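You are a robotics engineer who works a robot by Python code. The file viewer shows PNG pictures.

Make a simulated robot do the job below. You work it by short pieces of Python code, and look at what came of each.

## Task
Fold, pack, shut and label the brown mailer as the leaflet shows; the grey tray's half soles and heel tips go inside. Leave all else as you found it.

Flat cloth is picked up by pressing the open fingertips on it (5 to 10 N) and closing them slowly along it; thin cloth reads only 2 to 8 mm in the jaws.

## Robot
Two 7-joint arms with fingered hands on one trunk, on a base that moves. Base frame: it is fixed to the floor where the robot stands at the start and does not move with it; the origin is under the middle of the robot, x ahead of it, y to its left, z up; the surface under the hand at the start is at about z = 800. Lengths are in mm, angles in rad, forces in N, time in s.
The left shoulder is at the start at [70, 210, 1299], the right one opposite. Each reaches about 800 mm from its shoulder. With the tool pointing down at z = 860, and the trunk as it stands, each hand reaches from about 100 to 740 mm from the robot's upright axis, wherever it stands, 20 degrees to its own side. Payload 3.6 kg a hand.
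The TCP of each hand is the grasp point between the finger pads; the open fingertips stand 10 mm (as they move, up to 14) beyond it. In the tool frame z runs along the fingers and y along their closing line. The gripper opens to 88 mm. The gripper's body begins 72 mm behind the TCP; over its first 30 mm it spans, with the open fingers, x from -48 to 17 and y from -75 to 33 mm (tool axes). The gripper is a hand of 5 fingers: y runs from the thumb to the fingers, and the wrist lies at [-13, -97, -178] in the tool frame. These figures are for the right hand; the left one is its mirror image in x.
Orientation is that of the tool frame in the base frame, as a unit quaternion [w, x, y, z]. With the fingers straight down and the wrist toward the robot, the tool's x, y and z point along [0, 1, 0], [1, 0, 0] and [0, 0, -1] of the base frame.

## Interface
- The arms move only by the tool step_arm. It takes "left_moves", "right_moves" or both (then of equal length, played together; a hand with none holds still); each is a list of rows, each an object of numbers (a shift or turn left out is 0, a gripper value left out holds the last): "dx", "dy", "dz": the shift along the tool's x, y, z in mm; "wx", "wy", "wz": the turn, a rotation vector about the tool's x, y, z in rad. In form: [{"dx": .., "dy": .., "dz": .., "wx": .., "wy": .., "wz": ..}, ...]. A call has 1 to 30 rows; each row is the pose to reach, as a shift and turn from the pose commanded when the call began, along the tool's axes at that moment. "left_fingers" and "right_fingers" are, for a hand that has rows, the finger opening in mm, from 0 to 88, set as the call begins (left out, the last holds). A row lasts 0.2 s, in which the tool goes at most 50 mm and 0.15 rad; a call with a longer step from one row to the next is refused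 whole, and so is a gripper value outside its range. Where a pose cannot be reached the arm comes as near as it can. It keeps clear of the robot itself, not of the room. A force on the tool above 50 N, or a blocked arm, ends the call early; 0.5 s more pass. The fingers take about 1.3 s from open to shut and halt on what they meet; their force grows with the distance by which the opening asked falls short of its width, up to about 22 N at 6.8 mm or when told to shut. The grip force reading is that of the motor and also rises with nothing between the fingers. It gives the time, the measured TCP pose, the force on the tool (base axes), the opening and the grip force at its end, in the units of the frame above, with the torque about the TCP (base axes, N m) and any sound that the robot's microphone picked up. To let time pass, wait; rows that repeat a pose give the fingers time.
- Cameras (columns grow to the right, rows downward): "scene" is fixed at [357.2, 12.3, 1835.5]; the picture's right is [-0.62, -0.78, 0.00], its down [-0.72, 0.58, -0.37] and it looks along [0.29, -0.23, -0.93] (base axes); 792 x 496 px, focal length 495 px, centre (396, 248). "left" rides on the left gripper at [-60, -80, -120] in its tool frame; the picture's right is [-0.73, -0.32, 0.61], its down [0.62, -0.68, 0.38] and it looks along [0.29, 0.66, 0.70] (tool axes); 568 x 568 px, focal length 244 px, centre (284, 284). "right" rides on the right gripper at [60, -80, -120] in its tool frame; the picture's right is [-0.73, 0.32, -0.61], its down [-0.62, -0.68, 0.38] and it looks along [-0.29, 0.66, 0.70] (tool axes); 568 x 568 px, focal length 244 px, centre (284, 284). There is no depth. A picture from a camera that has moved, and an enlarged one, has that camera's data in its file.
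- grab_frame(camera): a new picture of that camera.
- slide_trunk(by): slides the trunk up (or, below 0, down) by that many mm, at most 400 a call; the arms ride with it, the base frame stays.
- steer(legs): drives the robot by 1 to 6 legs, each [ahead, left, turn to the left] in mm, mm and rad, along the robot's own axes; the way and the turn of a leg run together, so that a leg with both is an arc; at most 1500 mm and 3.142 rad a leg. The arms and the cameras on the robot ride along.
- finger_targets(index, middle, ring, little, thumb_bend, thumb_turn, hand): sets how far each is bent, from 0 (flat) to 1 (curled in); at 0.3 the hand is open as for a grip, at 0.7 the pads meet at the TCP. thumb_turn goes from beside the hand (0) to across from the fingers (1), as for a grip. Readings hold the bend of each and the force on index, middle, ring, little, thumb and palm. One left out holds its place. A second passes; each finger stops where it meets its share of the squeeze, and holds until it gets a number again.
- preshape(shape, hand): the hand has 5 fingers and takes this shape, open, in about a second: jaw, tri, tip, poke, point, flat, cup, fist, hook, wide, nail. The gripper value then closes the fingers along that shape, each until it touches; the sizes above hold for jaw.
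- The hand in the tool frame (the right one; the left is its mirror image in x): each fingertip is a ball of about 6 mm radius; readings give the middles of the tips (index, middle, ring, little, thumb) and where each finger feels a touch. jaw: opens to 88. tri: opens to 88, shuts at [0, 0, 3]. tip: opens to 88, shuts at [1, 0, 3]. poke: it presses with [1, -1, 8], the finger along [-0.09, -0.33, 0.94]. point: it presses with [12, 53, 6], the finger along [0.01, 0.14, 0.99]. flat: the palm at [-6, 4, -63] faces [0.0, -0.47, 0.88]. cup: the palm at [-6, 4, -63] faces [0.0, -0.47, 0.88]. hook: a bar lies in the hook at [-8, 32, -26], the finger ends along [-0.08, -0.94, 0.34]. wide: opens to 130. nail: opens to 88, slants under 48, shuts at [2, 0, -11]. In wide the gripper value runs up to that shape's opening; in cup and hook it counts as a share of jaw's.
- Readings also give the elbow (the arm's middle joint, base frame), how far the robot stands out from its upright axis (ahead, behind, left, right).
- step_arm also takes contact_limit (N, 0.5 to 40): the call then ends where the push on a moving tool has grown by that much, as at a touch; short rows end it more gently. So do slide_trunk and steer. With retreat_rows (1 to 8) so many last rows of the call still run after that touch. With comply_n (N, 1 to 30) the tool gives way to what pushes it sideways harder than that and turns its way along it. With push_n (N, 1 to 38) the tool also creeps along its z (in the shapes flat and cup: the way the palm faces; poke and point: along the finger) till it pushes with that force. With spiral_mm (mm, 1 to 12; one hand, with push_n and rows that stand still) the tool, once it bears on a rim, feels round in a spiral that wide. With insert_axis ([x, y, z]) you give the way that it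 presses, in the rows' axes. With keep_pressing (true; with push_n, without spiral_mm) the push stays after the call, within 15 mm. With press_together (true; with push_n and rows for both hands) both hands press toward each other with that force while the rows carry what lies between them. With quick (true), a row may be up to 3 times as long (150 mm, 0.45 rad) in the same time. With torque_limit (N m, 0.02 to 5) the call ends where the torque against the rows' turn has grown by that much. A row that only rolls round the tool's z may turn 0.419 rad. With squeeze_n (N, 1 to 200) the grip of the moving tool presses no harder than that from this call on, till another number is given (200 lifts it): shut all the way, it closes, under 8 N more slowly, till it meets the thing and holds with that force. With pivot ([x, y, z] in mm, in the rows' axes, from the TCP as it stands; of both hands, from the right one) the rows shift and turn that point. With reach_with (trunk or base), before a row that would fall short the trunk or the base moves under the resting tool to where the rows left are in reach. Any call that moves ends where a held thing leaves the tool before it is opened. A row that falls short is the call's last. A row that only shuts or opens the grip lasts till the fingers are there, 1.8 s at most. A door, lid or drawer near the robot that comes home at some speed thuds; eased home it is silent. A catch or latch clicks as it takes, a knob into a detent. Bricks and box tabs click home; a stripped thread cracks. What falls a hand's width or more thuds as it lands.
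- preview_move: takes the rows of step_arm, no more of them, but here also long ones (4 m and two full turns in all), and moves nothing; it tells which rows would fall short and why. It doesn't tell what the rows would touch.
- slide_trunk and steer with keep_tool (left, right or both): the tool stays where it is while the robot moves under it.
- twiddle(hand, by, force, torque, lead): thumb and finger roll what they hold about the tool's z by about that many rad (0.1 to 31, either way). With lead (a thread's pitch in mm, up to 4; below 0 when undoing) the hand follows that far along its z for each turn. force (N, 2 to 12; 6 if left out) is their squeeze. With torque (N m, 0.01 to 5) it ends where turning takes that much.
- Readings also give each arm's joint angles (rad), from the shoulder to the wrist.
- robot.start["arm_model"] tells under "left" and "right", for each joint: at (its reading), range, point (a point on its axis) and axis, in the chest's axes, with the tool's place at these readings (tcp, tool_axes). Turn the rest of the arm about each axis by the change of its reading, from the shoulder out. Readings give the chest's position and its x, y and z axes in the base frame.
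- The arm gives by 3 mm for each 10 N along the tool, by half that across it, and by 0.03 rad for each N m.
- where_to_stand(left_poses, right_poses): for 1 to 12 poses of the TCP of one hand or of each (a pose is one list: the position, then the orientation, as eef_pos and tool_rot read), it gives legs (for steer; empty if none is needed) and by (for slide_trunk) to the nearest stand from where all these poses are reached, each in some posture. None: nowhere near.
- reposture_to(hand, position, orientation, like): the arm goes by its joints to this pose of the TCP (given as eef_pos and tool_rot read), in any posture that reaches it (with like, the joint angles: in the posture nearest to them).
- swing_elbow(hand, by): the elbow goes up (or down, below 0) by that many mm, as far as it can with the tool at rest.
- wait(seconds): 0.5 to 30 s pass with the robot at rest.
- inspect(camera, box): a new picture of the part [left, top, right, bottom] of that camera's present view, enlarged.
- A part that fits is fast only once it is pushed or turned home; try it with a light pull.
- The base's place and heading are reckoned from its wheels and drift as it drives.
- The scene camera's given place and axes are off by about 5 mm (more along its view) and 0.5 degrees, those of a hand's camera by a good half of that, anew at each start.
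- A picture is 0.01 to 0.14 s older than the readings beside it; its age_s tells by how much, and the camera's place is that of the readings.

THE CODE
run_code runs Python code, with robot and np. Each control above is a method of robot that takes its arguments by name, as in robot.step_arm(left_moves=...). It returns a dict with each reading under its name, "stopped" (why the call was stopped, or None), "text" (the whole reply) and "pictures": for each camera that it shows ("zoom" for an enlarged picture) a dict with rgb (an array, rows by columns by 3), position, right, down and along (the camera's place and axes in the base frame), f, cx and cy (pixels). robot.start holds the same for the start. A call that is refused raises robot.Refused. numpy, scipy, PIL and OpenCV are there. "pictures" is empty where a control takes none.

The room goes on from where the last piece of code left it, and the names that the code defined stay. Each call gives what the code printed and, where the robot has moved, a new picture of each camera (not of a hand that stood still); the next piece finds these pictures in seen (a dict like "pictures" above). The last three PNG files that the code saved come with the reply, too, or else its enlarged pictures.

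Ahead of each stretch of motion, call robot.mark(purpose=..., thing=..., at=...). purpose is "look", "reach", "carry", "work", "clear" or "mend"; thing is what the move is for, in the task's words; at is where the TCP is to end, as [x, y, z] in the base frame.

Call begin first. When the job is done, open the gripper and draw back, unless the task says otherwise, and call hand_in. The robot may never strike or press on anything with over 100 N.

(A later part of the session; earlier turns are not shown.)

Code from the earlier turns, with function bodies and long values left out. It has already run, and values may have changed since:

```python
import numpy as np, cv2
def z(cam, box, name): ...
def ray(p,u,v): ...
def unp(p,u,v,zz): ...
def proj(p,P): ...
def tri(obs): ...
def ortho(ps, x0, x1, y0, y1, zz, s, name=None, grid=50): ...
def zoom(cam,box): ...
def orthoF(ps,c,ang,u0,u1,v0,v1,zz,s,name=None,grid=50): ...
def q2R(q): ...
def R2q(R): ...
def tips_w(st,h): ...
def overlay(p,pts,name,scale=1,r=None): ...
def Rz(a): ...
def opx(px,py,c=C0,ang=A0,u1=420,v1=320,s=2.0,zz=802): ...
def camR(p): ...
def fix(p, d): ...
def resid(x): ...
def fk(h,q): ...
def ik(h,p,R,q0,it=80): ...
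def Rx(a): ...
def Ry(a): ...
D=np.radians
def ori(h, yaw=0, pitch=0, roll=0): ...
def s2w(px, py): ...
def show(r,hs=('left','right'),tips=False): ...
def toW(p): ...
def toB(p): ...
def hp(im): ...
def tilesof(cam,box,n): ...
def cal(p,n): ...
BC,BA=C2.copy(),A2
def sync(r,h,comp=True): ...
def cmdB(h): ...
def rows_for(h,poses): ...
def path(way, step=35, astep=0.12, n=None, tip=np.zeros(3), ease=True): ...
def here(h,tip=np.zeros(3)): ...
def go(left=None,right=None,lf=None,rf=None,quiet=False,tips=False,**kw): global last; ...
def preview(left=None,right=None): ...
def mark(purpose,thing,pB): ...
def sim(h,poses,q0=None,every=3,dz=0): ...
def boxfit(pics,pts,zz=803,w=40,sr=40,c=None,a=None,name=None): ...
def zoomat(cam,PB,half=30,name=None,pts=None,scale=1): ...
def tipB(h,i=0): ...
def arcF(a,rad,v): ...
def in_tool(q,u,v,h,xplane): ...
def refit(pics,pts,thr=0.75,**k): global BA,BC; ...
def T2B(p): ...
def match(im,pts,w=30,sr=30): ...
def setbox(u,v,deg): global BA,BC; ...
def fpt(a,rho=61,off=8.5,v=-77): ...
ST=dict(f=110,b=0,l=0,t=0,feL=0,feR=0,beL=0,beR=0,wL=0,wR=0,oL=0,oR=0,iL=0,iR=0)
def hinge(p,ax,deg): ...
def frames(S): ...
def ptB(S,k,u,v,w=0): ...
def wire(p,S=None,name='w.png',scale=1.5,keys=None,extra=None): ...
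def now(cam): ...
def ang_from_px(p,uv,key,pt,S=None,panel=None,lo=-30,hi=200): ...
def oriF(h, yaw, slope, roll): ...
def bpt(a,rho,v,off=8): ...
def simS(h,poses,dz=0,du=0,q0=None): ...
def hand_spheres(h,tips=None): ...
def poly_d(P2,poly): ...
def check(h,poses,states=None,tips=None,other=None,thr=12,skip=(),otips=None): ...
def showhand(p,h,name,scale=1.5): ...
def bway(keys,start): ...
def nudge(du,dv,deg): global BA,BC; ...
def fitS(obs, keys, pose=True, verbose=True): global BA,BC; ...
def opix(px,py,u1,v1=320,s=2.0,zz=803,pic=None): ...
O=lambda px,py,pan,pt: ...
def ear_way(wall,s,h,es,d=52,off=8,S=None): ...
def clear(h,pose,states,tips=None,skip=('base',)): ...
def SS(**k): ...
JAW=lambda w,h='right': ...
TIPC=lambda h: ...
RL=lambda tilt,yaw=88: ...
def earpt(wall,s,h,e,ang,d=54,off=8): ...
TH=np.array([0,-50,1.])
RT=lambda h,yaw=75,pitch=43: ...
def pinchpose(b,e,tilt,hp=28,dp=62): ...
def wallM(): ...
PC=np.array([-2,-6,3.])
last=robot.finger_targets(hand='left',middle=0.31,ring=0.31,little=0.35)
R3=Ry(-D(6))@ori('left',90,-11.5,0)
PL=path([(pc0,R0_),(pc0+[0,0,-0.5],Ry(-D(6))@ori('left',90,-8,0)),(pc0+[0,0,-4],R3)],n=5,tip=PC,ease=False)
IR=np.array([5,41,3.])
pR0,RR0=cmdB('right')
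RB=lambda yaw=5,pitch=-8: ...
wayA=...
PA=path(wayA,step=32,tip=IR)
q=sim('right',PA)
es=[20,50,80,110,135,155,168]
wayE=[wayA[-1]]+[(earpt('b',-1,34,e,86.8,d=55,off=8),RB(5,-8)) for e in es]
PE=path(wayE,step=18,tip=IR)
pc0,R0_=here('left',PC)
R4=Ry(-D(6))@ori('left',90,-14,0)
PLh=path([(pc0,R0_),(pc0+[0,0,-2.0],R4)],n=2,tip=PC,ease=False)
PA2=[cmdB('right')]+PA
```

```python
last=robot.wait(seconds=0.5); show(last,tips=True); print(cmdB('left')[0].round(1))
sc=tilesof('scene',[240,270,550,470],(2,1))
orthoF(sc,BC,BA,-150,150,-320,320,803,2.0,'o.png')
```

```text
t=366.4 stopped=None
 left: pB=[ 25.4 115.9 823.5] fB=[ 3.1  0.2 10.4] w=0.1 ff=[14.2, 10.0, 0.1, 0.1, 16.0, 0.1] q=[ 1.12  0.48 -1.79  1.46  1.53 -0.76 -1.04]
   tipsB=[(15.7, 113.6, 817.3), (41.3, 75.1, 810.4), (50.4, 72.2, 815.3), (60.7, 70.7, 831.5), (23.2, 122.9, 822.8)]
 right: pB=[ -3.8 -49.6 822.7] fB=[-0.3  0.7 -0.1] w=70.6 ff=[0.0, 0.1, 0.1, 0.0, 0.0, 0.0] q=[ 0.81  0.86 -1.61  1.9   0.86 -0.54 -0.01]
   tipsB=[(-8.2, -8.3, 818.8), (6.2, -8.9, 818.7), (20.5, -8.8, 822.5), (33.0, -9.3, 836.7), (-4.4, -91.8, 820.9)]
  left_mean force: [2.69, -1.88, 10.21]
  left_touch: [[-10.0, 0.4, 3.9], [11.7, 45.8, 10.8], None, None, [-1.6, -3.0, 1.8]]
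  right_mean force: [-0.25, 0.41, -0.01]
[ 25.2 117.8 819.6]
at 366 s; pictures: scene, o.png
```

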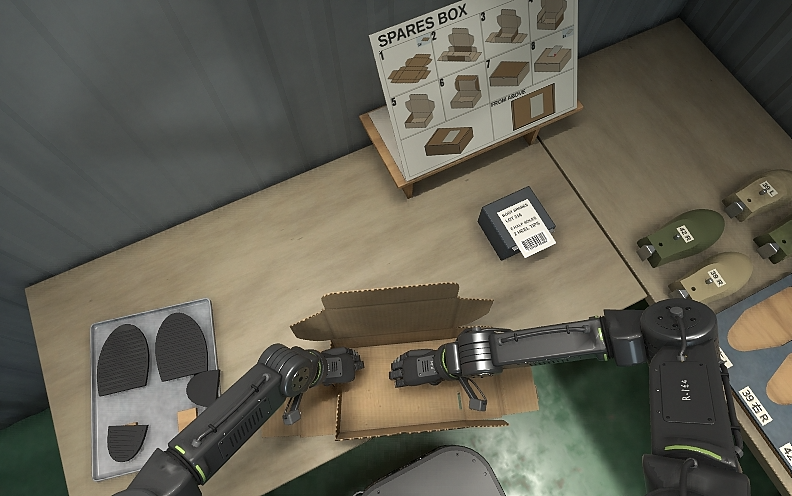

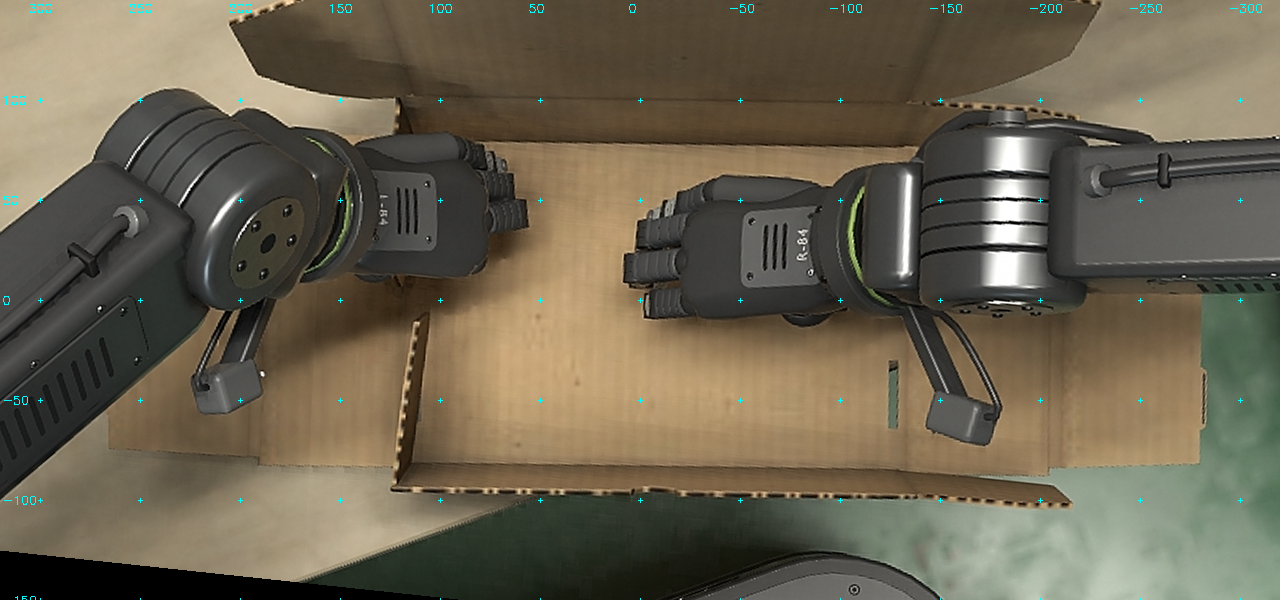

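```python
nudge(-2.3,-7.2,-0.8); ST.update(b=85.5)
p,R=cmdB('left'); PLh=[(p+[0,0,-1.2],R),(p+[0,0,-2.5],R)]
pR0,RR0=cmdB('right')
wayA=[(pR0+RR0@IR,RR0),(np.array([25,-130,850.]),ori('right',50,0,0)),(np.array([62,-212,845.]),RB(15,-4)),(np.array([98,-216,840.]),RB()),(earpt('b',-1,36,-9,85.5,d=58,off=8),RB())]
PA=path(wayA,step=32,tip=IR)
check('right',PA,thr=12,skip=('base',))
mark('reach','back right ear of the mailer',PA[-1][0])
r=go(left=PLh,right=PA,tips=True); print(cmdB('right')[0].round(1),last['left_fingertips'])
wire(now('scene'),name='s.png',scale=1.6); wire(now('right'),name='r.png')
```

```text
box in table frame [-143.3  -40.7] -20.6
right 17 rows: {'beR': (4.8, 13, 'index'), 'wR': (9.3, 16, 'palm')}
t=370.4 stopped=None
 left: pB=[ 24.5 125.2 821.9] fB=[ 2.7  4.6 13.4] w=0.1 ff=[12.6, 11.2, 0.0, 0.0, 14.2, 0.0] q=[ 1.12  0.49 -1.79  1.46  1.52 -0.75 -1.04]
   tipsB=[(14.8, 122.8, 815.2), (40.4, 79.9, 810.9), (50.3, 79.1, 812.6), (60.8, 80.9, 830.1), (21.9, 131.5, 820.6)]
 right: pB=[  59.8 -188.   844.9] fB=[-0.9 -0.2  0.3] w=70.6 ff=[0.0, 0.0, 0.0, 0.0, 0.1, 0.0] q=[ 0.3   1.06 -1.04  2.12  0.26 -1.22  1.43]
   tipsB=[(99.3, -179.2, 835.2), (100.3, -193.6, 835.1), (102.5, -207.7, 838.8), (105.4, -220.0, 852.9), (17.8, -191.9, 849.2)]
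  left_touch: [[-10.3, 0.4, 4.3], [10.0, 51.0, 9.0], None, None, [-3.1, -3.2, 1.0]]
  left joints allow a turn about the tool's z of: [1.92, -2.443]
  right joints allow a turn about the tool's z of: [0.175, -0.873]
[  61.7 -187.2  844.7] [[-10.5, 3.3, 4.9], [13.2, 47.4, 2.9], [23.2, 48.3, 2.2], [35.9, 43.5, -13.2], [-2.6, -6.0, 2.3]]
at 371 s; pictures: scene, right, s.png, r.png
```

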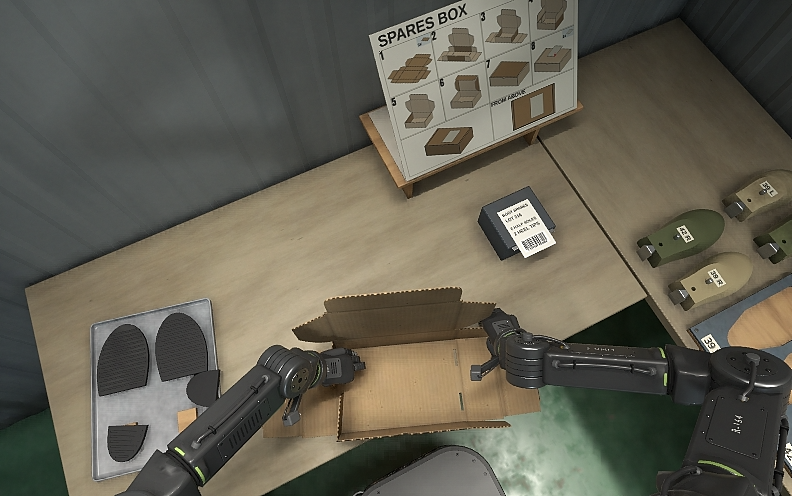

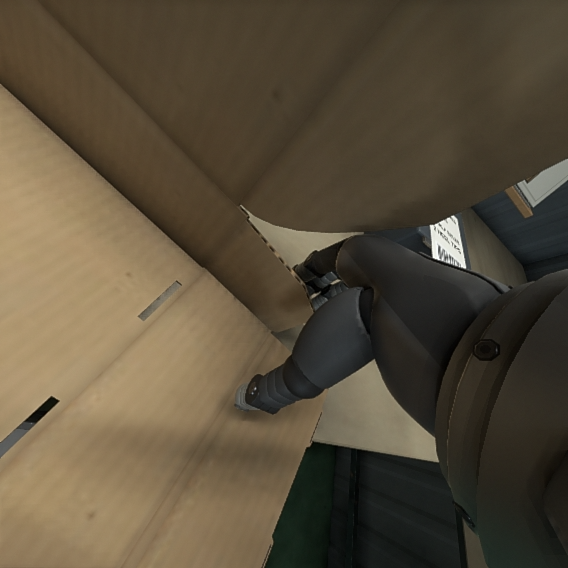

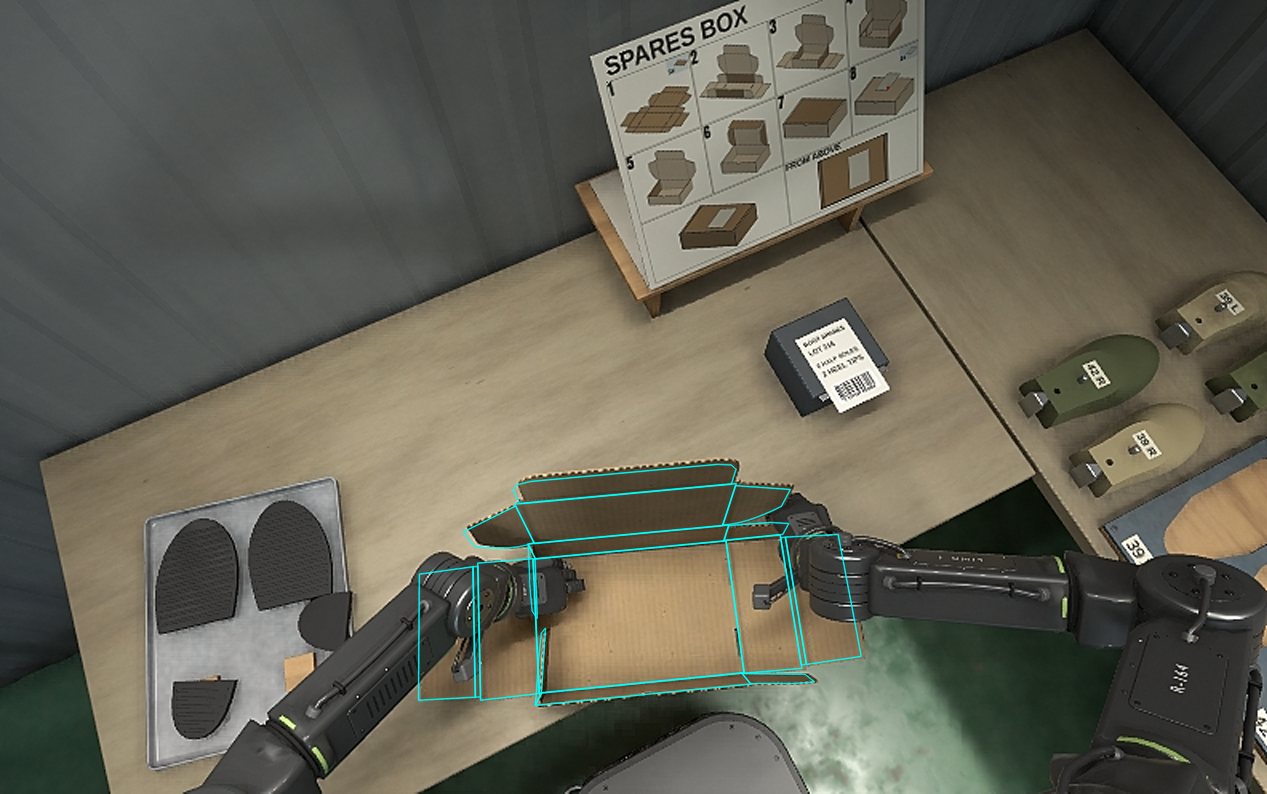

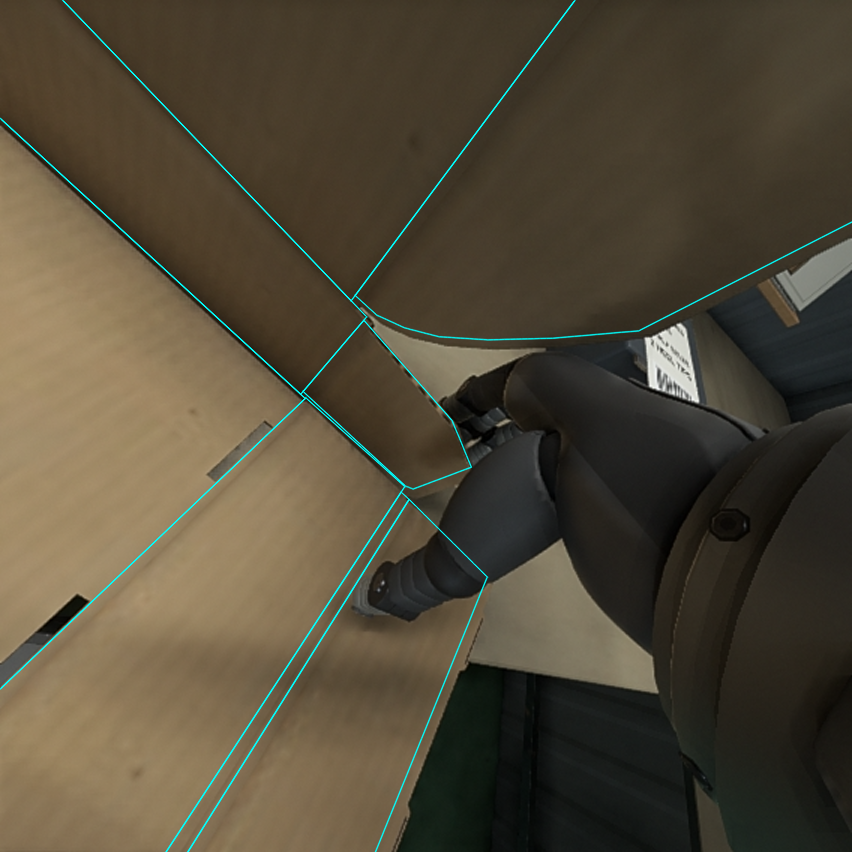

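```python
nudge(0,-2.5,0); ST.update(b=85)
spec=[(20,-8),(50,-8),(80,-5),(110,0),(135,4),(155,7),(167,8)]
wayE=[here('right',IR)]+[(earpt('b',-1,33,e,85,d=56,off=8),RB(6,pt)) for e,pt in spec]
PE=path(wayE,step=17,tip=IR)
check('right',PE,thr=15,skip=('beR',)); preview(right=PE)
mark('work','back right ear of the mailer',PE[-1][0])
r=go(right=PE,tips=True)
wire(now('scene'),SS(beR=165),name='s.png',scale=1.6); wire(now('right'),SS(beR=165),name='r.png')
```

```text
box in table frame [-144.2  -43.1] -20.6
right 13 rows: {'b': (6.1, 12, 'middle'), 'l': (9.7, 12, 'middle')}
every row is in reach
right fingertips at the last pose, as now bent (base frame): [[469.0, -146.0, 835.0], [463.0, -158.0, 835.0], [456.0, -171.0, 839.0], [449.0, -181.0, 852.0], [394.0, -113.0, 825.0]]
t=373.8 stopped=None
 left: pB=[ 24.1 127.4 821.7] fB=[ 2.   3.9 12.9] w=0.1 ff=[11.9, 9.7, 0.0, 0.1, 13.3, 0.0] q=[ 1.12  0.48 -1.79  1.45  1.52 -0.76 -1.04]
   tipsB=[(13.8, 123.3, 814.7), (39.4, 78.0, 810.0), (48.0, 81.8, 811.9), (60.4, 83.0, 829.8), (22.1, 132.2, 820.2)]
 right: pB=[ 23.8 -78.4 833. ] fB=[-2.2 -1.2 -0.7] w=68.1 ff=[0.0, 2.5, 0.0, 0.0, 0.0, 0.1] q=[-0.16  0.42 -0.68  2.06 -0.47 -1.27  1.11]
   tipsB=[(63.8, -69.3, 835.9), (62.2, -83.3, 835.3), (66.9, -97.4, 838.5), (66.1, -110.0, 852.6), (-17.6, -83.0, 825.4)]
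  left_touch: [[-9.9, 2.0, 4.7], [10.1, 52.8, 8.9], None, None, [-3.0, -0.7, 0.6]]
  right_touch: [None, [-8.4, 53.0, -7.9], None, None, None]
  right joints allow a turn about the tool's z of: [0.698, -5.236]
at 374 s; pictures: scene, right, s.png, r.png
```

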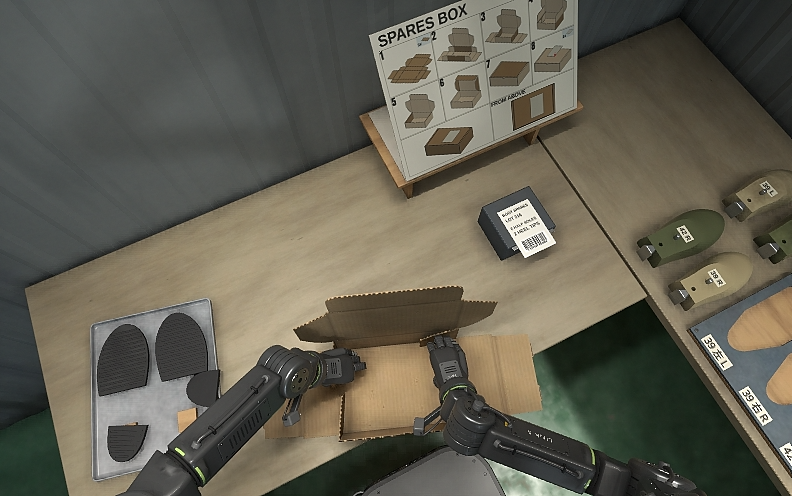

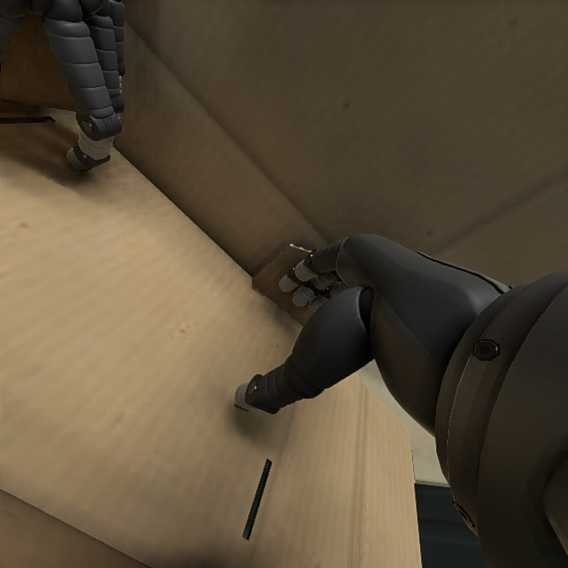

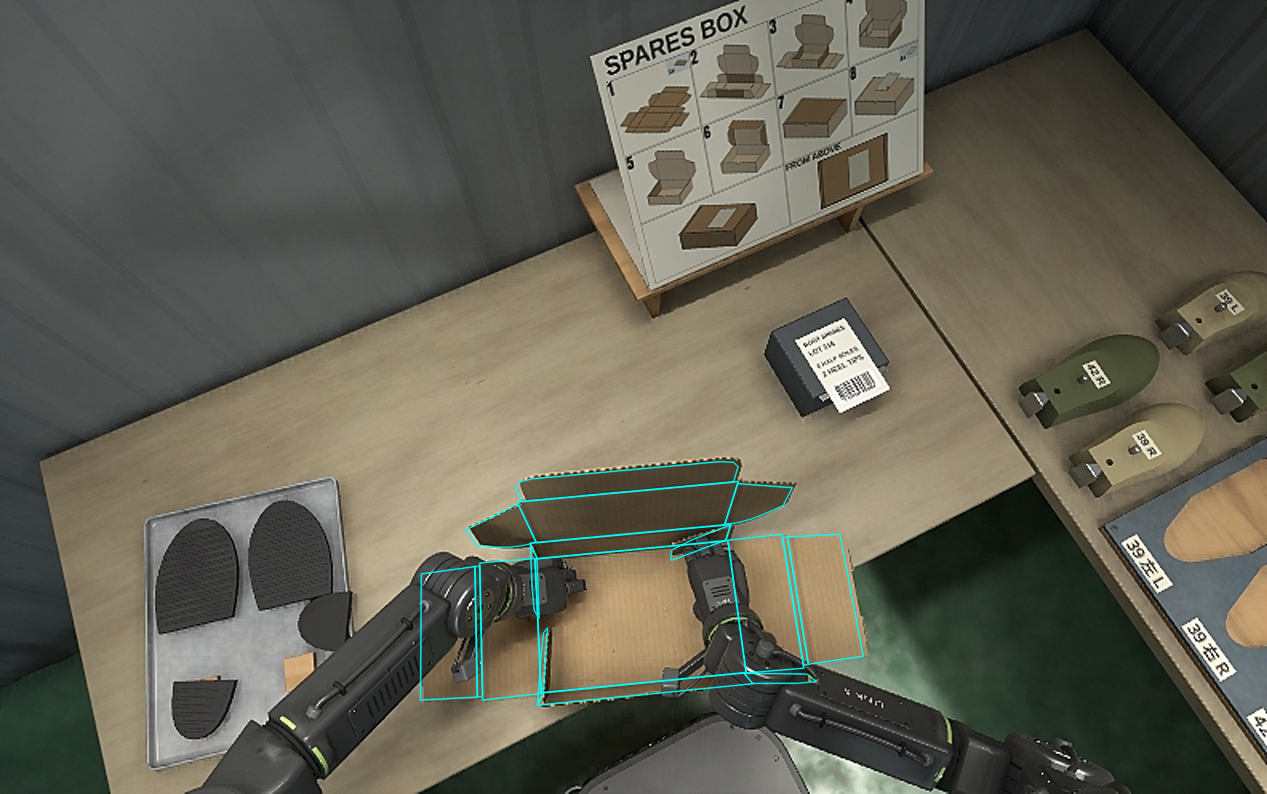

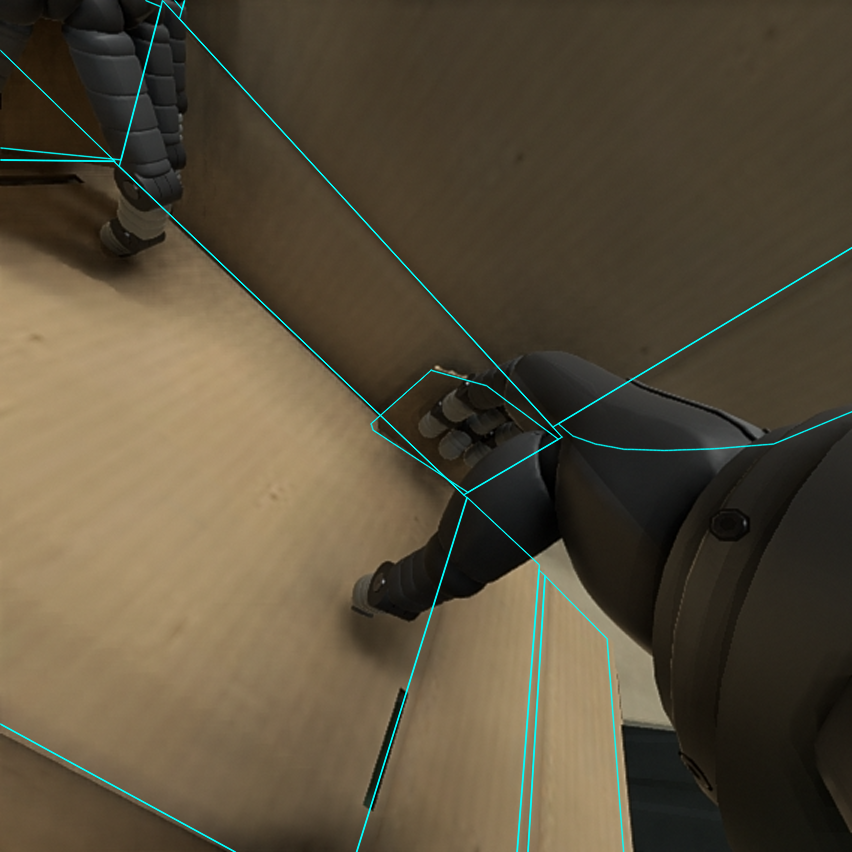

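```python
nudge(0,-1.5,0); ST.update(beR=88)
RTr=lambda yaw=76,pitch=43: ori('right',yaw,pitch,0)
def viaTip(p,R,tip,to): return (p-R@tip+R@to,R)
way=[here('right',TH)]+[viaTip(earpt('b',-1,33,e,85,d=56,off=8),RB(y,pt),IR,TH) for e,pt,y in [(135,4,6),(105,2,8),(75,4,12)]]
way+=[(np.array([-62,-212,832.]),ori('right',40,22,0)),(np.array([-105,-225,825.]),ori('right',62,38,0)),(np.array([-116,-200,820.]),RTr(74,45)),(earpt('f',-1,17,-20,78,d=60,off=9),RTr(76,45))]
print([w[0].round() for w in way])
PR=path(way,step=30,tip=TH)
check('right',PR,thr=14,skip=('beR',),tips=JAW(88)); check('right',PR[6:],thr=14,tips=JAW(88)); preview(right=PR)
```

```text
box in table frame [-144.8  -44.5] -20.6
[array([-25., -83., 825.]), array([ -51., -103.,  834.]), array([ -61., -134.,  838.]), array([ -55., -169.,  835.]), array([ -62., -212.,  832.]), array([-105., -225.,  825.]), array([-116., -200.,  820.]), array([-113., -176.,  812.])]
right 19 rows: {'f': (3.9, 18, 'index tip'), 'feR': (2.3, 18, 'thumb')}
right 13 rows: {'f': (3.9, 12, 'index tip'), 'feR': (2.3, 12, 'thumb')}
every row is in reach
right fingertips at the last pose, as now bent (base frame): [[306.0, -91.0, 875.0], [314.0, -103.0, 872.0], [324.0, -113.0, 877.0], [326.0, -129.0, 886.0], [266.0, -135.0, 816.0]]
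at 374 s; pictures: scene
```

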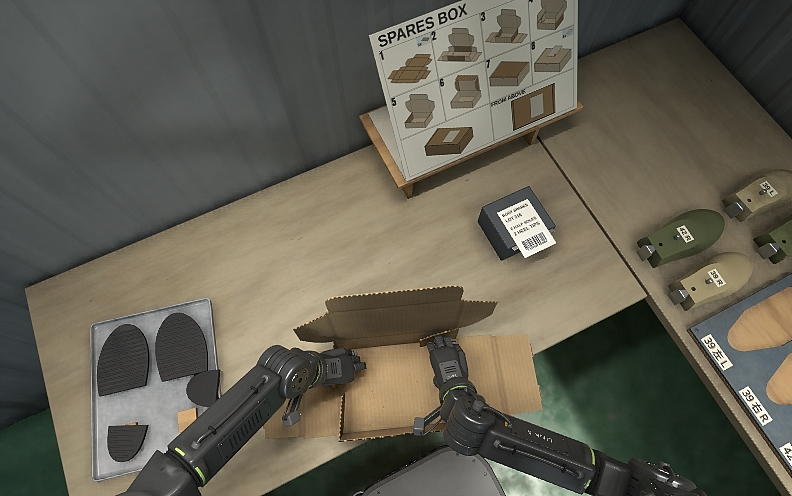

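```python
way[-1]=(np.array([-112,-183,819.]),RTr(76,46)); way[-2]=(np.array([-116,-203,822.]),RTr(73,45))
PR=path(way,step=30,tip=TH)
check('right',PR[6:],thr=14,tips=JAW(88))
mark('reach','front right ear of the mailer',PR[-1][0])
r=go(right=PR,rf=88,tips=True); print(cmdB('right')[0].round(1))
wire(now('scene'),name='s.png',scale=1.6); wire(now('right'),name='r.png'); wire(now('left'),name='l.png')
```

```text
right 12 rows: {'f': (11.4, 11, 'index tip'), 'feR': (2.5, 11, 'thumb')}
t=377.9 stopped=None
 left: pB=[ 24.7 128.1 821. ] fB=[ 1.9  2.9 13.4] w=0.1 ff=[11.6, 10.7, 0.0, 0.0, 13.0, 0.0] q=[ 1.12  0.48 -1.79  1.45  1.53 -0.76 -1.04]
   tipsB=[(14.4, 123.9, 814.0), (40.1, 79.3, 809.1), (48.6, 82.4, 811.3), (61.0, 83.6, 829.2), (22.6, 132.9, 819.5)]
 right: pB=[-104.8 -149.8  854.3] fB=[-0.3 -0.8  0.4] w=82.3 ff=[0.0, 0.1, 0.1, 0.1, 0.0, 0.0] q=[-0.8   0.59 -0.06  1.89 -0.73  0.78  0.89]
   tipsB=[(-101.1, -114.5, 887.2), (-86.6, -116.1, 888.5), (-74.0, -121.6, 890.3), (-64.7, -137.5, 899.9), (-113.5, -183.6, 817.5)]
  left_touch: [[-9.5, 2.5, 4.9], [9.7, 52.3, 9.4], None, None, [-4.3, -0.7, 1.2]]
  right joints allow a turn about the tool's z of: [2.618, -3.142]
[-103.8 -150.   855.7]
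at 378 s; pictures: scene, right, s.png, r.png, l.png
```

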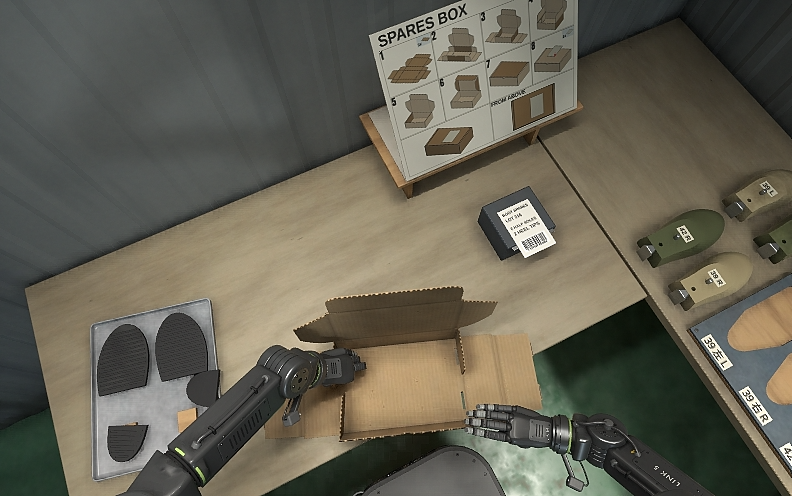

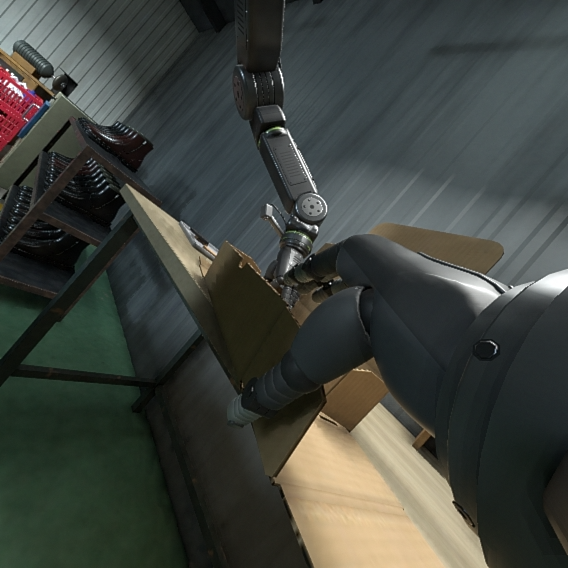

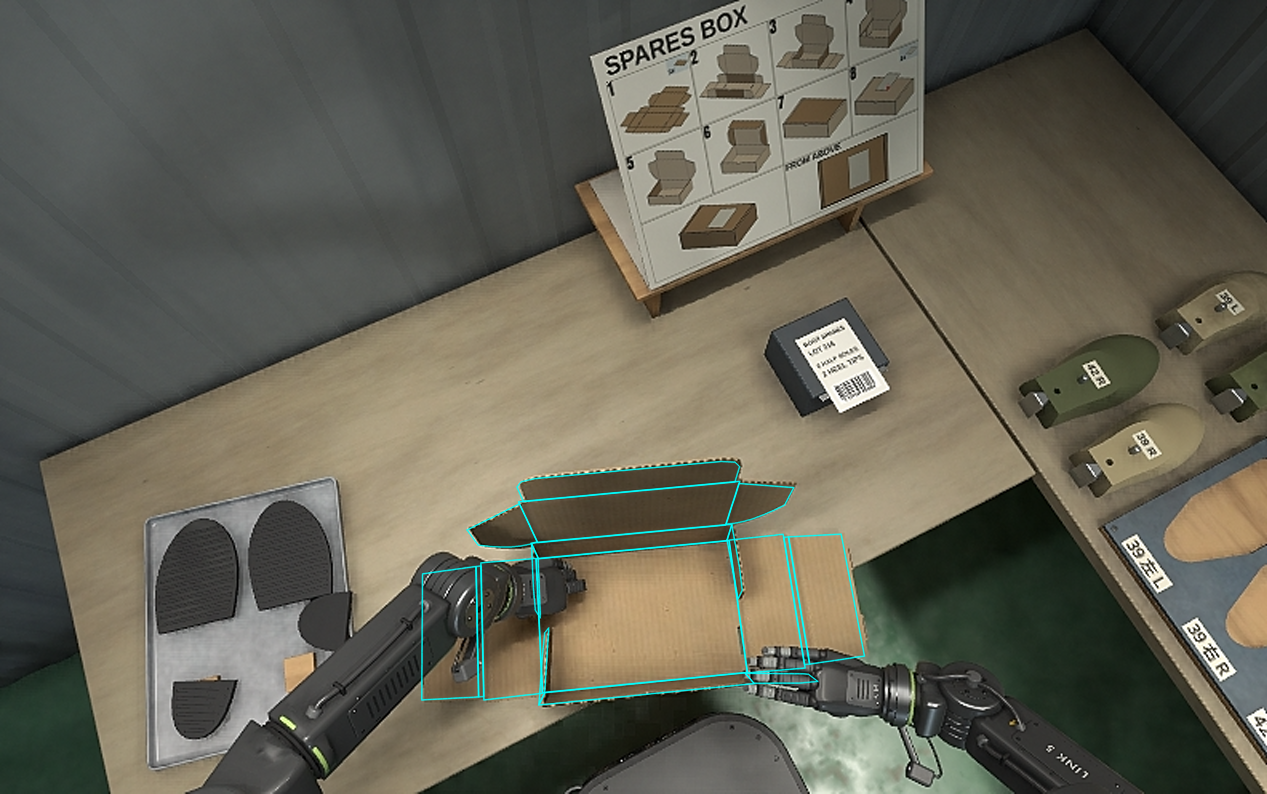

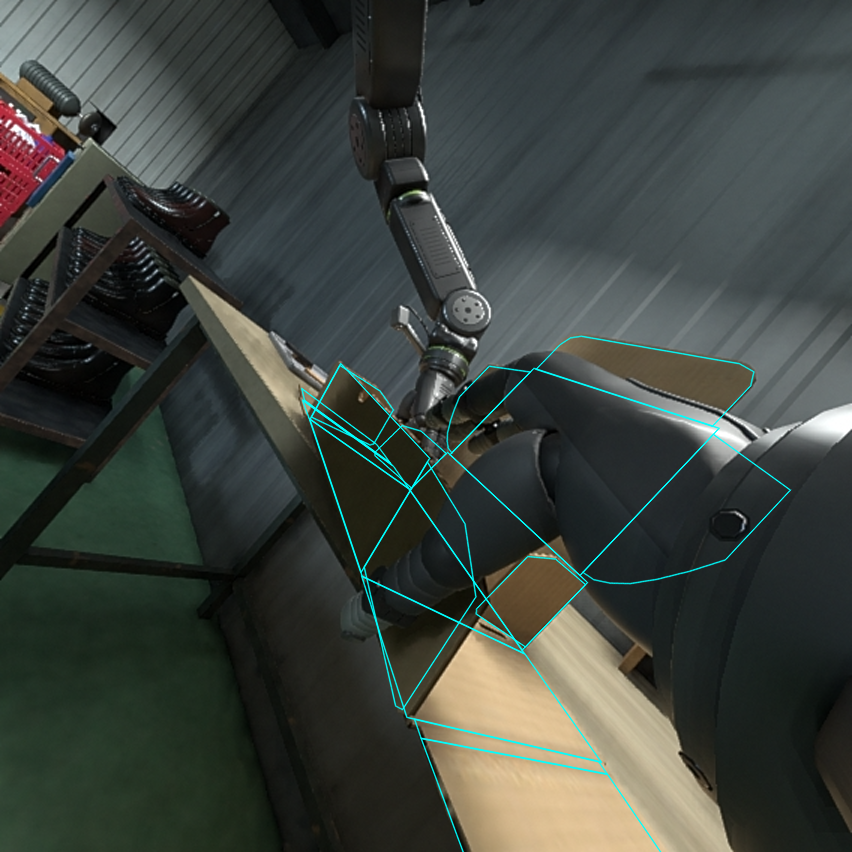

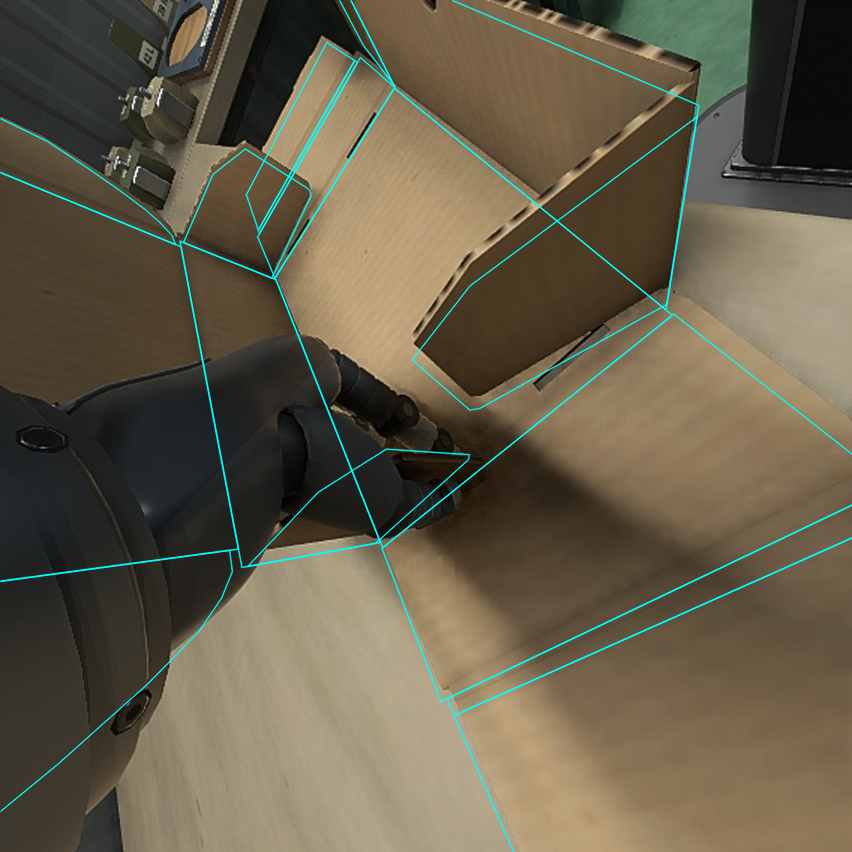

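```python
ST.update(beR=87)
spec=[(15,17,80),(50,21,81),(78,22,81),(105,21,82),(135,19,82),(155,17,81),(168,16,80)]
wayE=[here('right',TH)]+[(earpt('f',-1,h_,e,f,d=60,off=9),RTr(76 if e<100 else 76+(e-100)*0.2,45)) for e,h_,f in spec]
print([w[0].round() for w in wayE])
PE=path(wayE,step=16,tip=TH)
check('right',PE,thr=14,skip=('feR',),states=SS(f=80)); preview(right=PE)
mark('work','front right ear of the mailer',PE[-1][0])
r=go(right=PE,tips=True)
wire(now('scene'),SS(feR=167),name='s.png',scale=1.6); wire(now('left'),SS(feR=167),name='l.png')
```

```text
[array([-112., -183.,  819.]), array([ -78., -183.,  819.]), array([ -45., -168.,  829.]), array([ -29., -144.,  832.]), array([ -25., -116.,  831.]), array([-36., -87., 827.]), array([-51., -72., 824.]), array([-63., -66., 821.])]
right 16 rows: {'base': (10.8, 15, 'thumb tip'), 'f': (9.7, 0, 'index tip'), 'oR': (9.2, 2, 'thumb tip'), 'sR': (13.7, 2, 'thumb tip')}
every row is in reach
right fingertips at the last pose, as now bent (base frame): [[398.0, -13.0, 889.0], [411.0, -19.0, 890.0], [421.0, -29.0, 892.0], [425.0, -47.0, 902.0], [364.0, -74.0, 821.0]]
t=381.7 stopped=None
 left: pB=[ 24.7 128.  821. ] fB=[ 0.8  4.5 13.6] w=0.1 ff=[11.6, 10.9, 0.1, 0.1, 13.0, 0.1] q=[ 1.12  0.48 -1.79  1.45  1.53 -0.76 -1.04]
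   tipsB=[(14.4, 123.8, 814.0), (39.2, 78.9, 809.5), (48.6, 82.3, 811.3), (61.0, 83.6, 829.2), (22.7, 132.8, 819.5)]
 right: pB=[-64.3 -29.6 858.3] fB=[-0.2  0.3 -0.1] w=78.3 ff=[0.0, 0.1, 0.0, 0.0, 0.6, 0.0] q=[-0.28  0.65 -0.5   1.82 -0.94  0.64  1.21]
   tipsB=[(-69.0, 6.1, 890.7), (-54.6, 8.0, 892.0), (-41.0, 5.6, 893.9), (-28.2, -7.5, 903.6), (-65.3, -61.1, 825.2)]
  left_touch: [[-10.6, 2.9, 5.4], [10.7, 52.6, 8.7], None, None, [-3.1, -1.5, 0.9]]
  right_touch: [None, None, None, None, [7.4, -46.3, 2.9]]
  right joints allow a turn about the tool's z of: [2.443, -3.665]
at 383 s; pictures: scene, right, s.png, l.png
```

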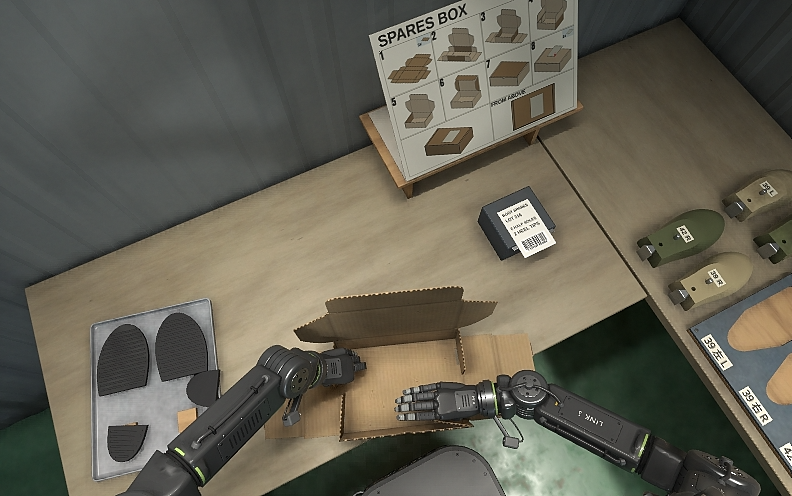

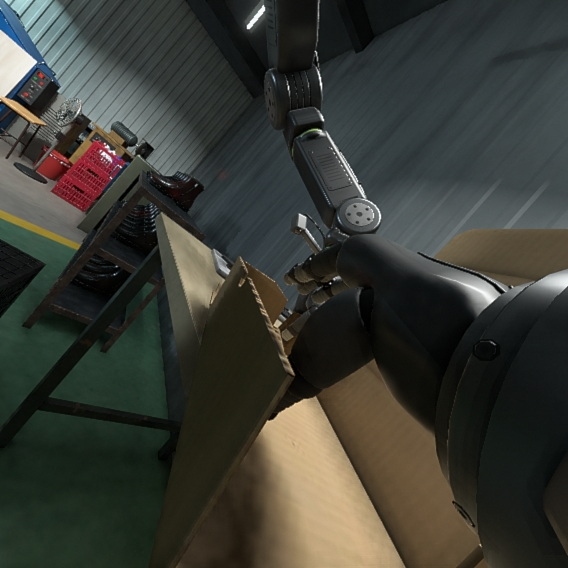

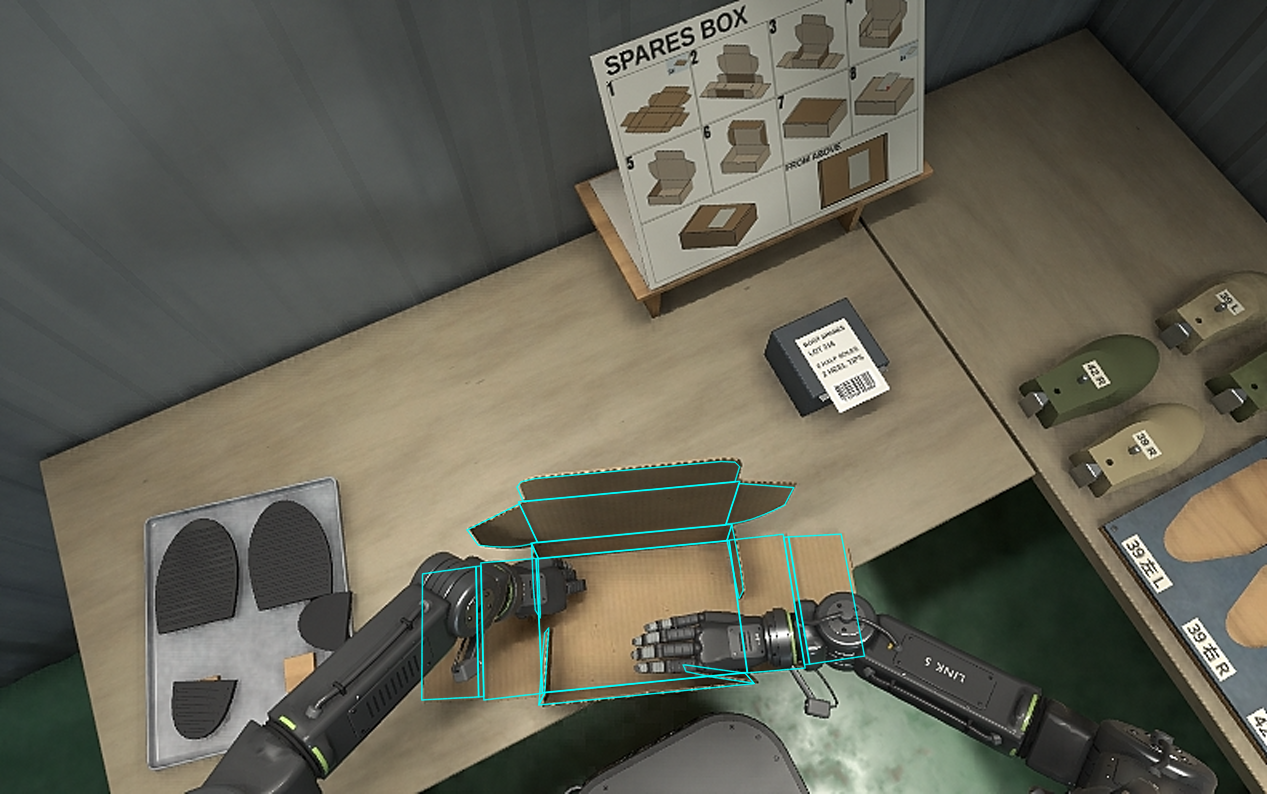

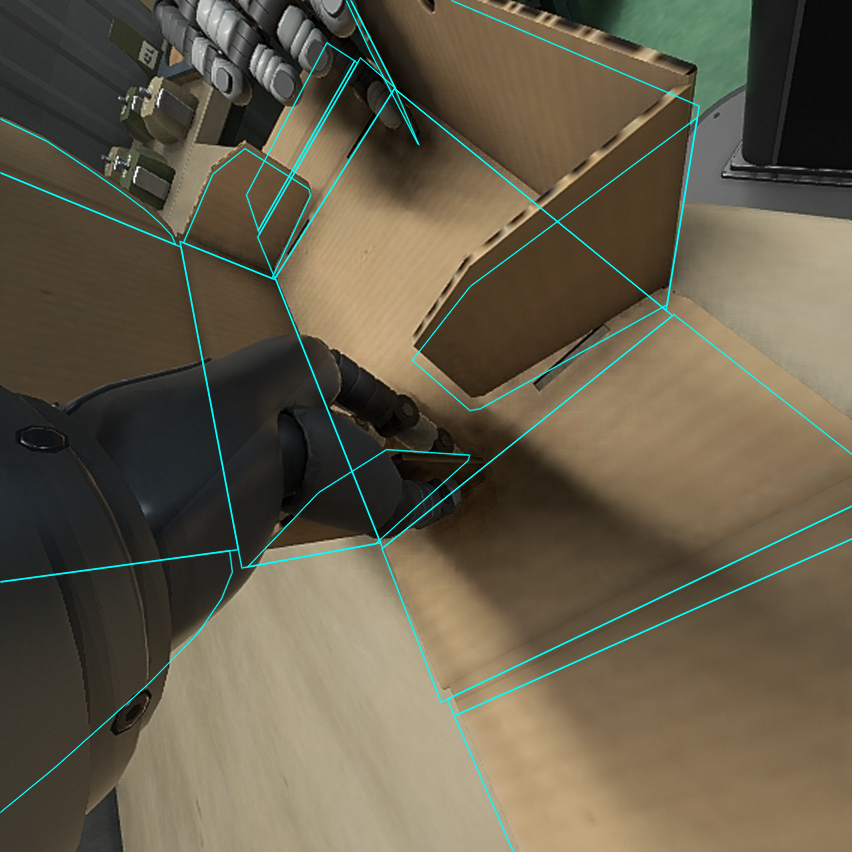

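```python
ST.update(feR=90,f=79)
spec=[(140,19,80),(110,22,80),(82,24,80)]
way=[here('right',TH)]+[(earpt('f',-1,h_,e,f,d=60,off=9),RTr(76 if e<100 else 76+(e-100)*0.2,45)) for e,h_,f in spec]
way+=[(np.array([-50,-150,836.]),RTr(78,45)),(np.array([-95,-143,842.]),RTr(82,45)),(np.array([-110,-122,844.]),RTr(84,45)),(np.array([-104,-106,845.]),RTr(85,45))]
P1=path(way,step=26,tip=TH)
P2=path([way[-1],(np.array([-91,-105,845.]),RTr(85,45))],n=3,tip=TH,ease=False)
P2+=[P2[-1]]
RS=lambda pitch=20,yaw=88: ori('right',yaw,pitch,0)
way3=[(np.array([-91,-105,845.]),RTr(85,45)),(np.array([-104,-112,846.]),RTr(85,45)),(np.array([-104,-170,850.]),RTr(85,42)),(np.array([-70,-320,830.]),RS(30)),(np.array([-40,-415,775.]),RS(20))]
P3=path(way3,step=40,tip=TH)
check('right',P1[5:],thr=14); check('right',P2,thr=14,states=SS(f=90)); check('right',P3,thr=20,states=SS(f=85)); preview(right=P1+P2); 
HS=np.array([[5,70,-12],[-9.7,72,-11],[-23.7,70.8,-14],[-38,60,-27],[0,-7,3.]]); MT=HS[1]
def sidept(s_,o,i,u,s=55,off=8):
    n='L' if s_>0 else 'R'; S=SS(**{'o'+n:o,'i'+n:i}); return ptB(S,'i'+n,u,s_*(203.3+s),-off)
chain=[(0,0),(20,8),(40,20),(60,35),(75,50),(85,68),(89,88)]
print([sidept(-1,o,i,-15).round() for o,i in chain])
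wayS=[(np.array([-24,-300,778.]),RS()),(np.array([-24,-255,781.]),RS())]+[(sidept(-1,o,i,-24+o/5),RS()) for o,i in chain[1:]]
PS=path(wayS,step=22,tip=MT)
check('right',P3[-1:]+PS,tips=HS,skip=('iR','sR','oR'),states=SS(f=85),thr=25); preview(right=P3+PS)
```

```text
right 6 rows: {'f': (-4.3, 5, 'thumb'), 'feR': (-3.0, 5, 'thumb')}
right 4 rows: {'f': (-6.2, 2, 'thumb'), 'feR': (-3.6, 3, 'thumb')}
right 11 rows: {'f': (4.7, 0, 'thumb'), 'feR': (4.7, 0, 'thumb')}
every row is in reach
right fingertips at the last pose, as now bent (base frame): [[358.0, -33.0, 913.0], [370.0, -41.0, 914.0], [380.0, -51.0, 916.0], [382.0, -69.0, 926.0], [321.0, -90.0, 847.0]]
[array([ -15., -258.,  794.]), array([ -15., -251.,  847.]), array([ -15., -219.,  896.]), array([ -15., -166.,  925.]), array([ -15., -118.,  926.]), array([-15., -83., 910.]), array([-15., -68., 888.])]
right 20 rows: {'table': (17.0, 4, 'little tip'), 'feR': (6.0, 19, 'thumb tip'), 'beR': (20.3, 19, 'thumb tip')}
every row is in reach
right fingertips at the last pose, as now bent (base frame): [[388.0, -114.0, 867.0], [401.0, -120.0, 867.0], [411.0, -129.0, 870.0], [418.0, -142.0, 885.0], [340.0, -189.0, 836.0]]
at 386 s; pictures: scene
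```

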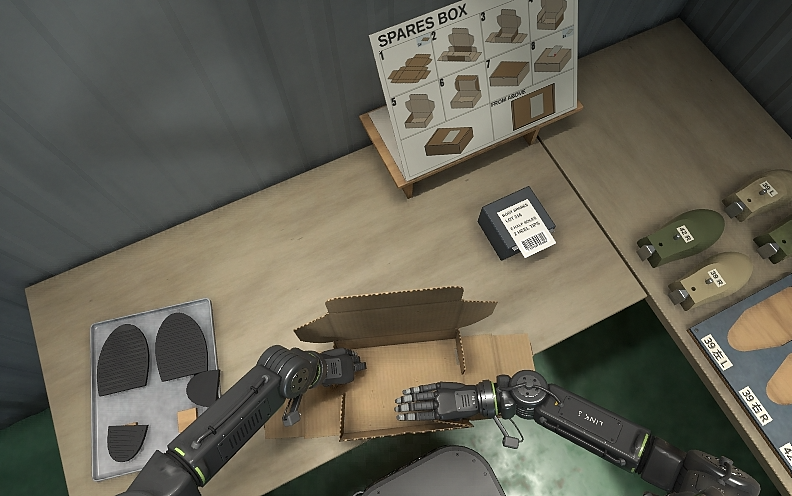

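```python
way=way[:4]+[(np.array([-50,-152,842.]),RTr(78,45)),(np.array([-98,-150,852.]),RTr(82,45)),(np.array([-118,-126,857.]),RTr(82,45)),(np.array([-112,-104,858.]),RTr(82,45))]
P1=path(way,step=26,tip=TH)
pe=(np.array([-92.,-102,859.]),RTr(82,45))
P2=path([way[-1],pe],n=3,tip=TH,ease=False)
check('right',P1[5:],thr=14); check('right',P2,thr=14,states=SS(f=90))
mark('work','front wall of the mailer',P2[-1][0])
r=go(right=P1+P2,tips=True)
qS=zoomat('scene',[-80,0,840],75); wire(qS,SS(f=90),name='s.png',scale=1.4,keys=['base','f','feR','feL'])
```

```text
right 7 rows: {'f': (2.0, 6, 'thumb'), 'feR': (3.9, 6, 'thumb')}
right 3 rows: {'f': (-4.5, 2, 'thumb'), 'feR': (-0.2, 2, 'thumb')}
t=389.5 stopped=None
 left: pB=[ 24.6 128.  821. ] fB=[ 0.5  3.2 12.9] w=0.1 ff=[11.5, 10.7, 0.1, 0.1, 12.7, 0.0] q=[ 1.12  0.48 -1.79  1.45  1.53 -0.76 -1.04]
   tipsB=[(14.3, 123.8, 814.0), (39.7, 78.9, 809.8), (48.5, 82.3, 811.3), (60.9, 83.6, 829.2), (22.5, 132.8, 819.5)]
 right: pB=[-88.  -66.  894.1] fB=[-0.2  0.7  0.7] w=87.2 ff=[0.0, 0.1, 0.1, 0.0, 0.8, 0.1] q=[-0.56  0.72 -0.34  2.05 -0.88  0.5   1.15]
   tipsB=[(-88.0, -30.1, 926.6), (-73.4, -30.2, 927.9), (-60.3, -34.3, 929.7), (-49.3, -49.0, 939.4), (-94.2, -100.7, 857.2)]
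  left_touch: [[-10.7, 1.5, 4.9], [10.2, 52.8, 9.2], None, None, [-3.3, -1.1, 1.3]]
  right_touch: [None, None, None, None, [-4.6, -49.5, 0.8]]
  right joints allow a turn about the tool's z of: [2.443, -3.665]
at 390 s; pictures: scene, right, s.png
```

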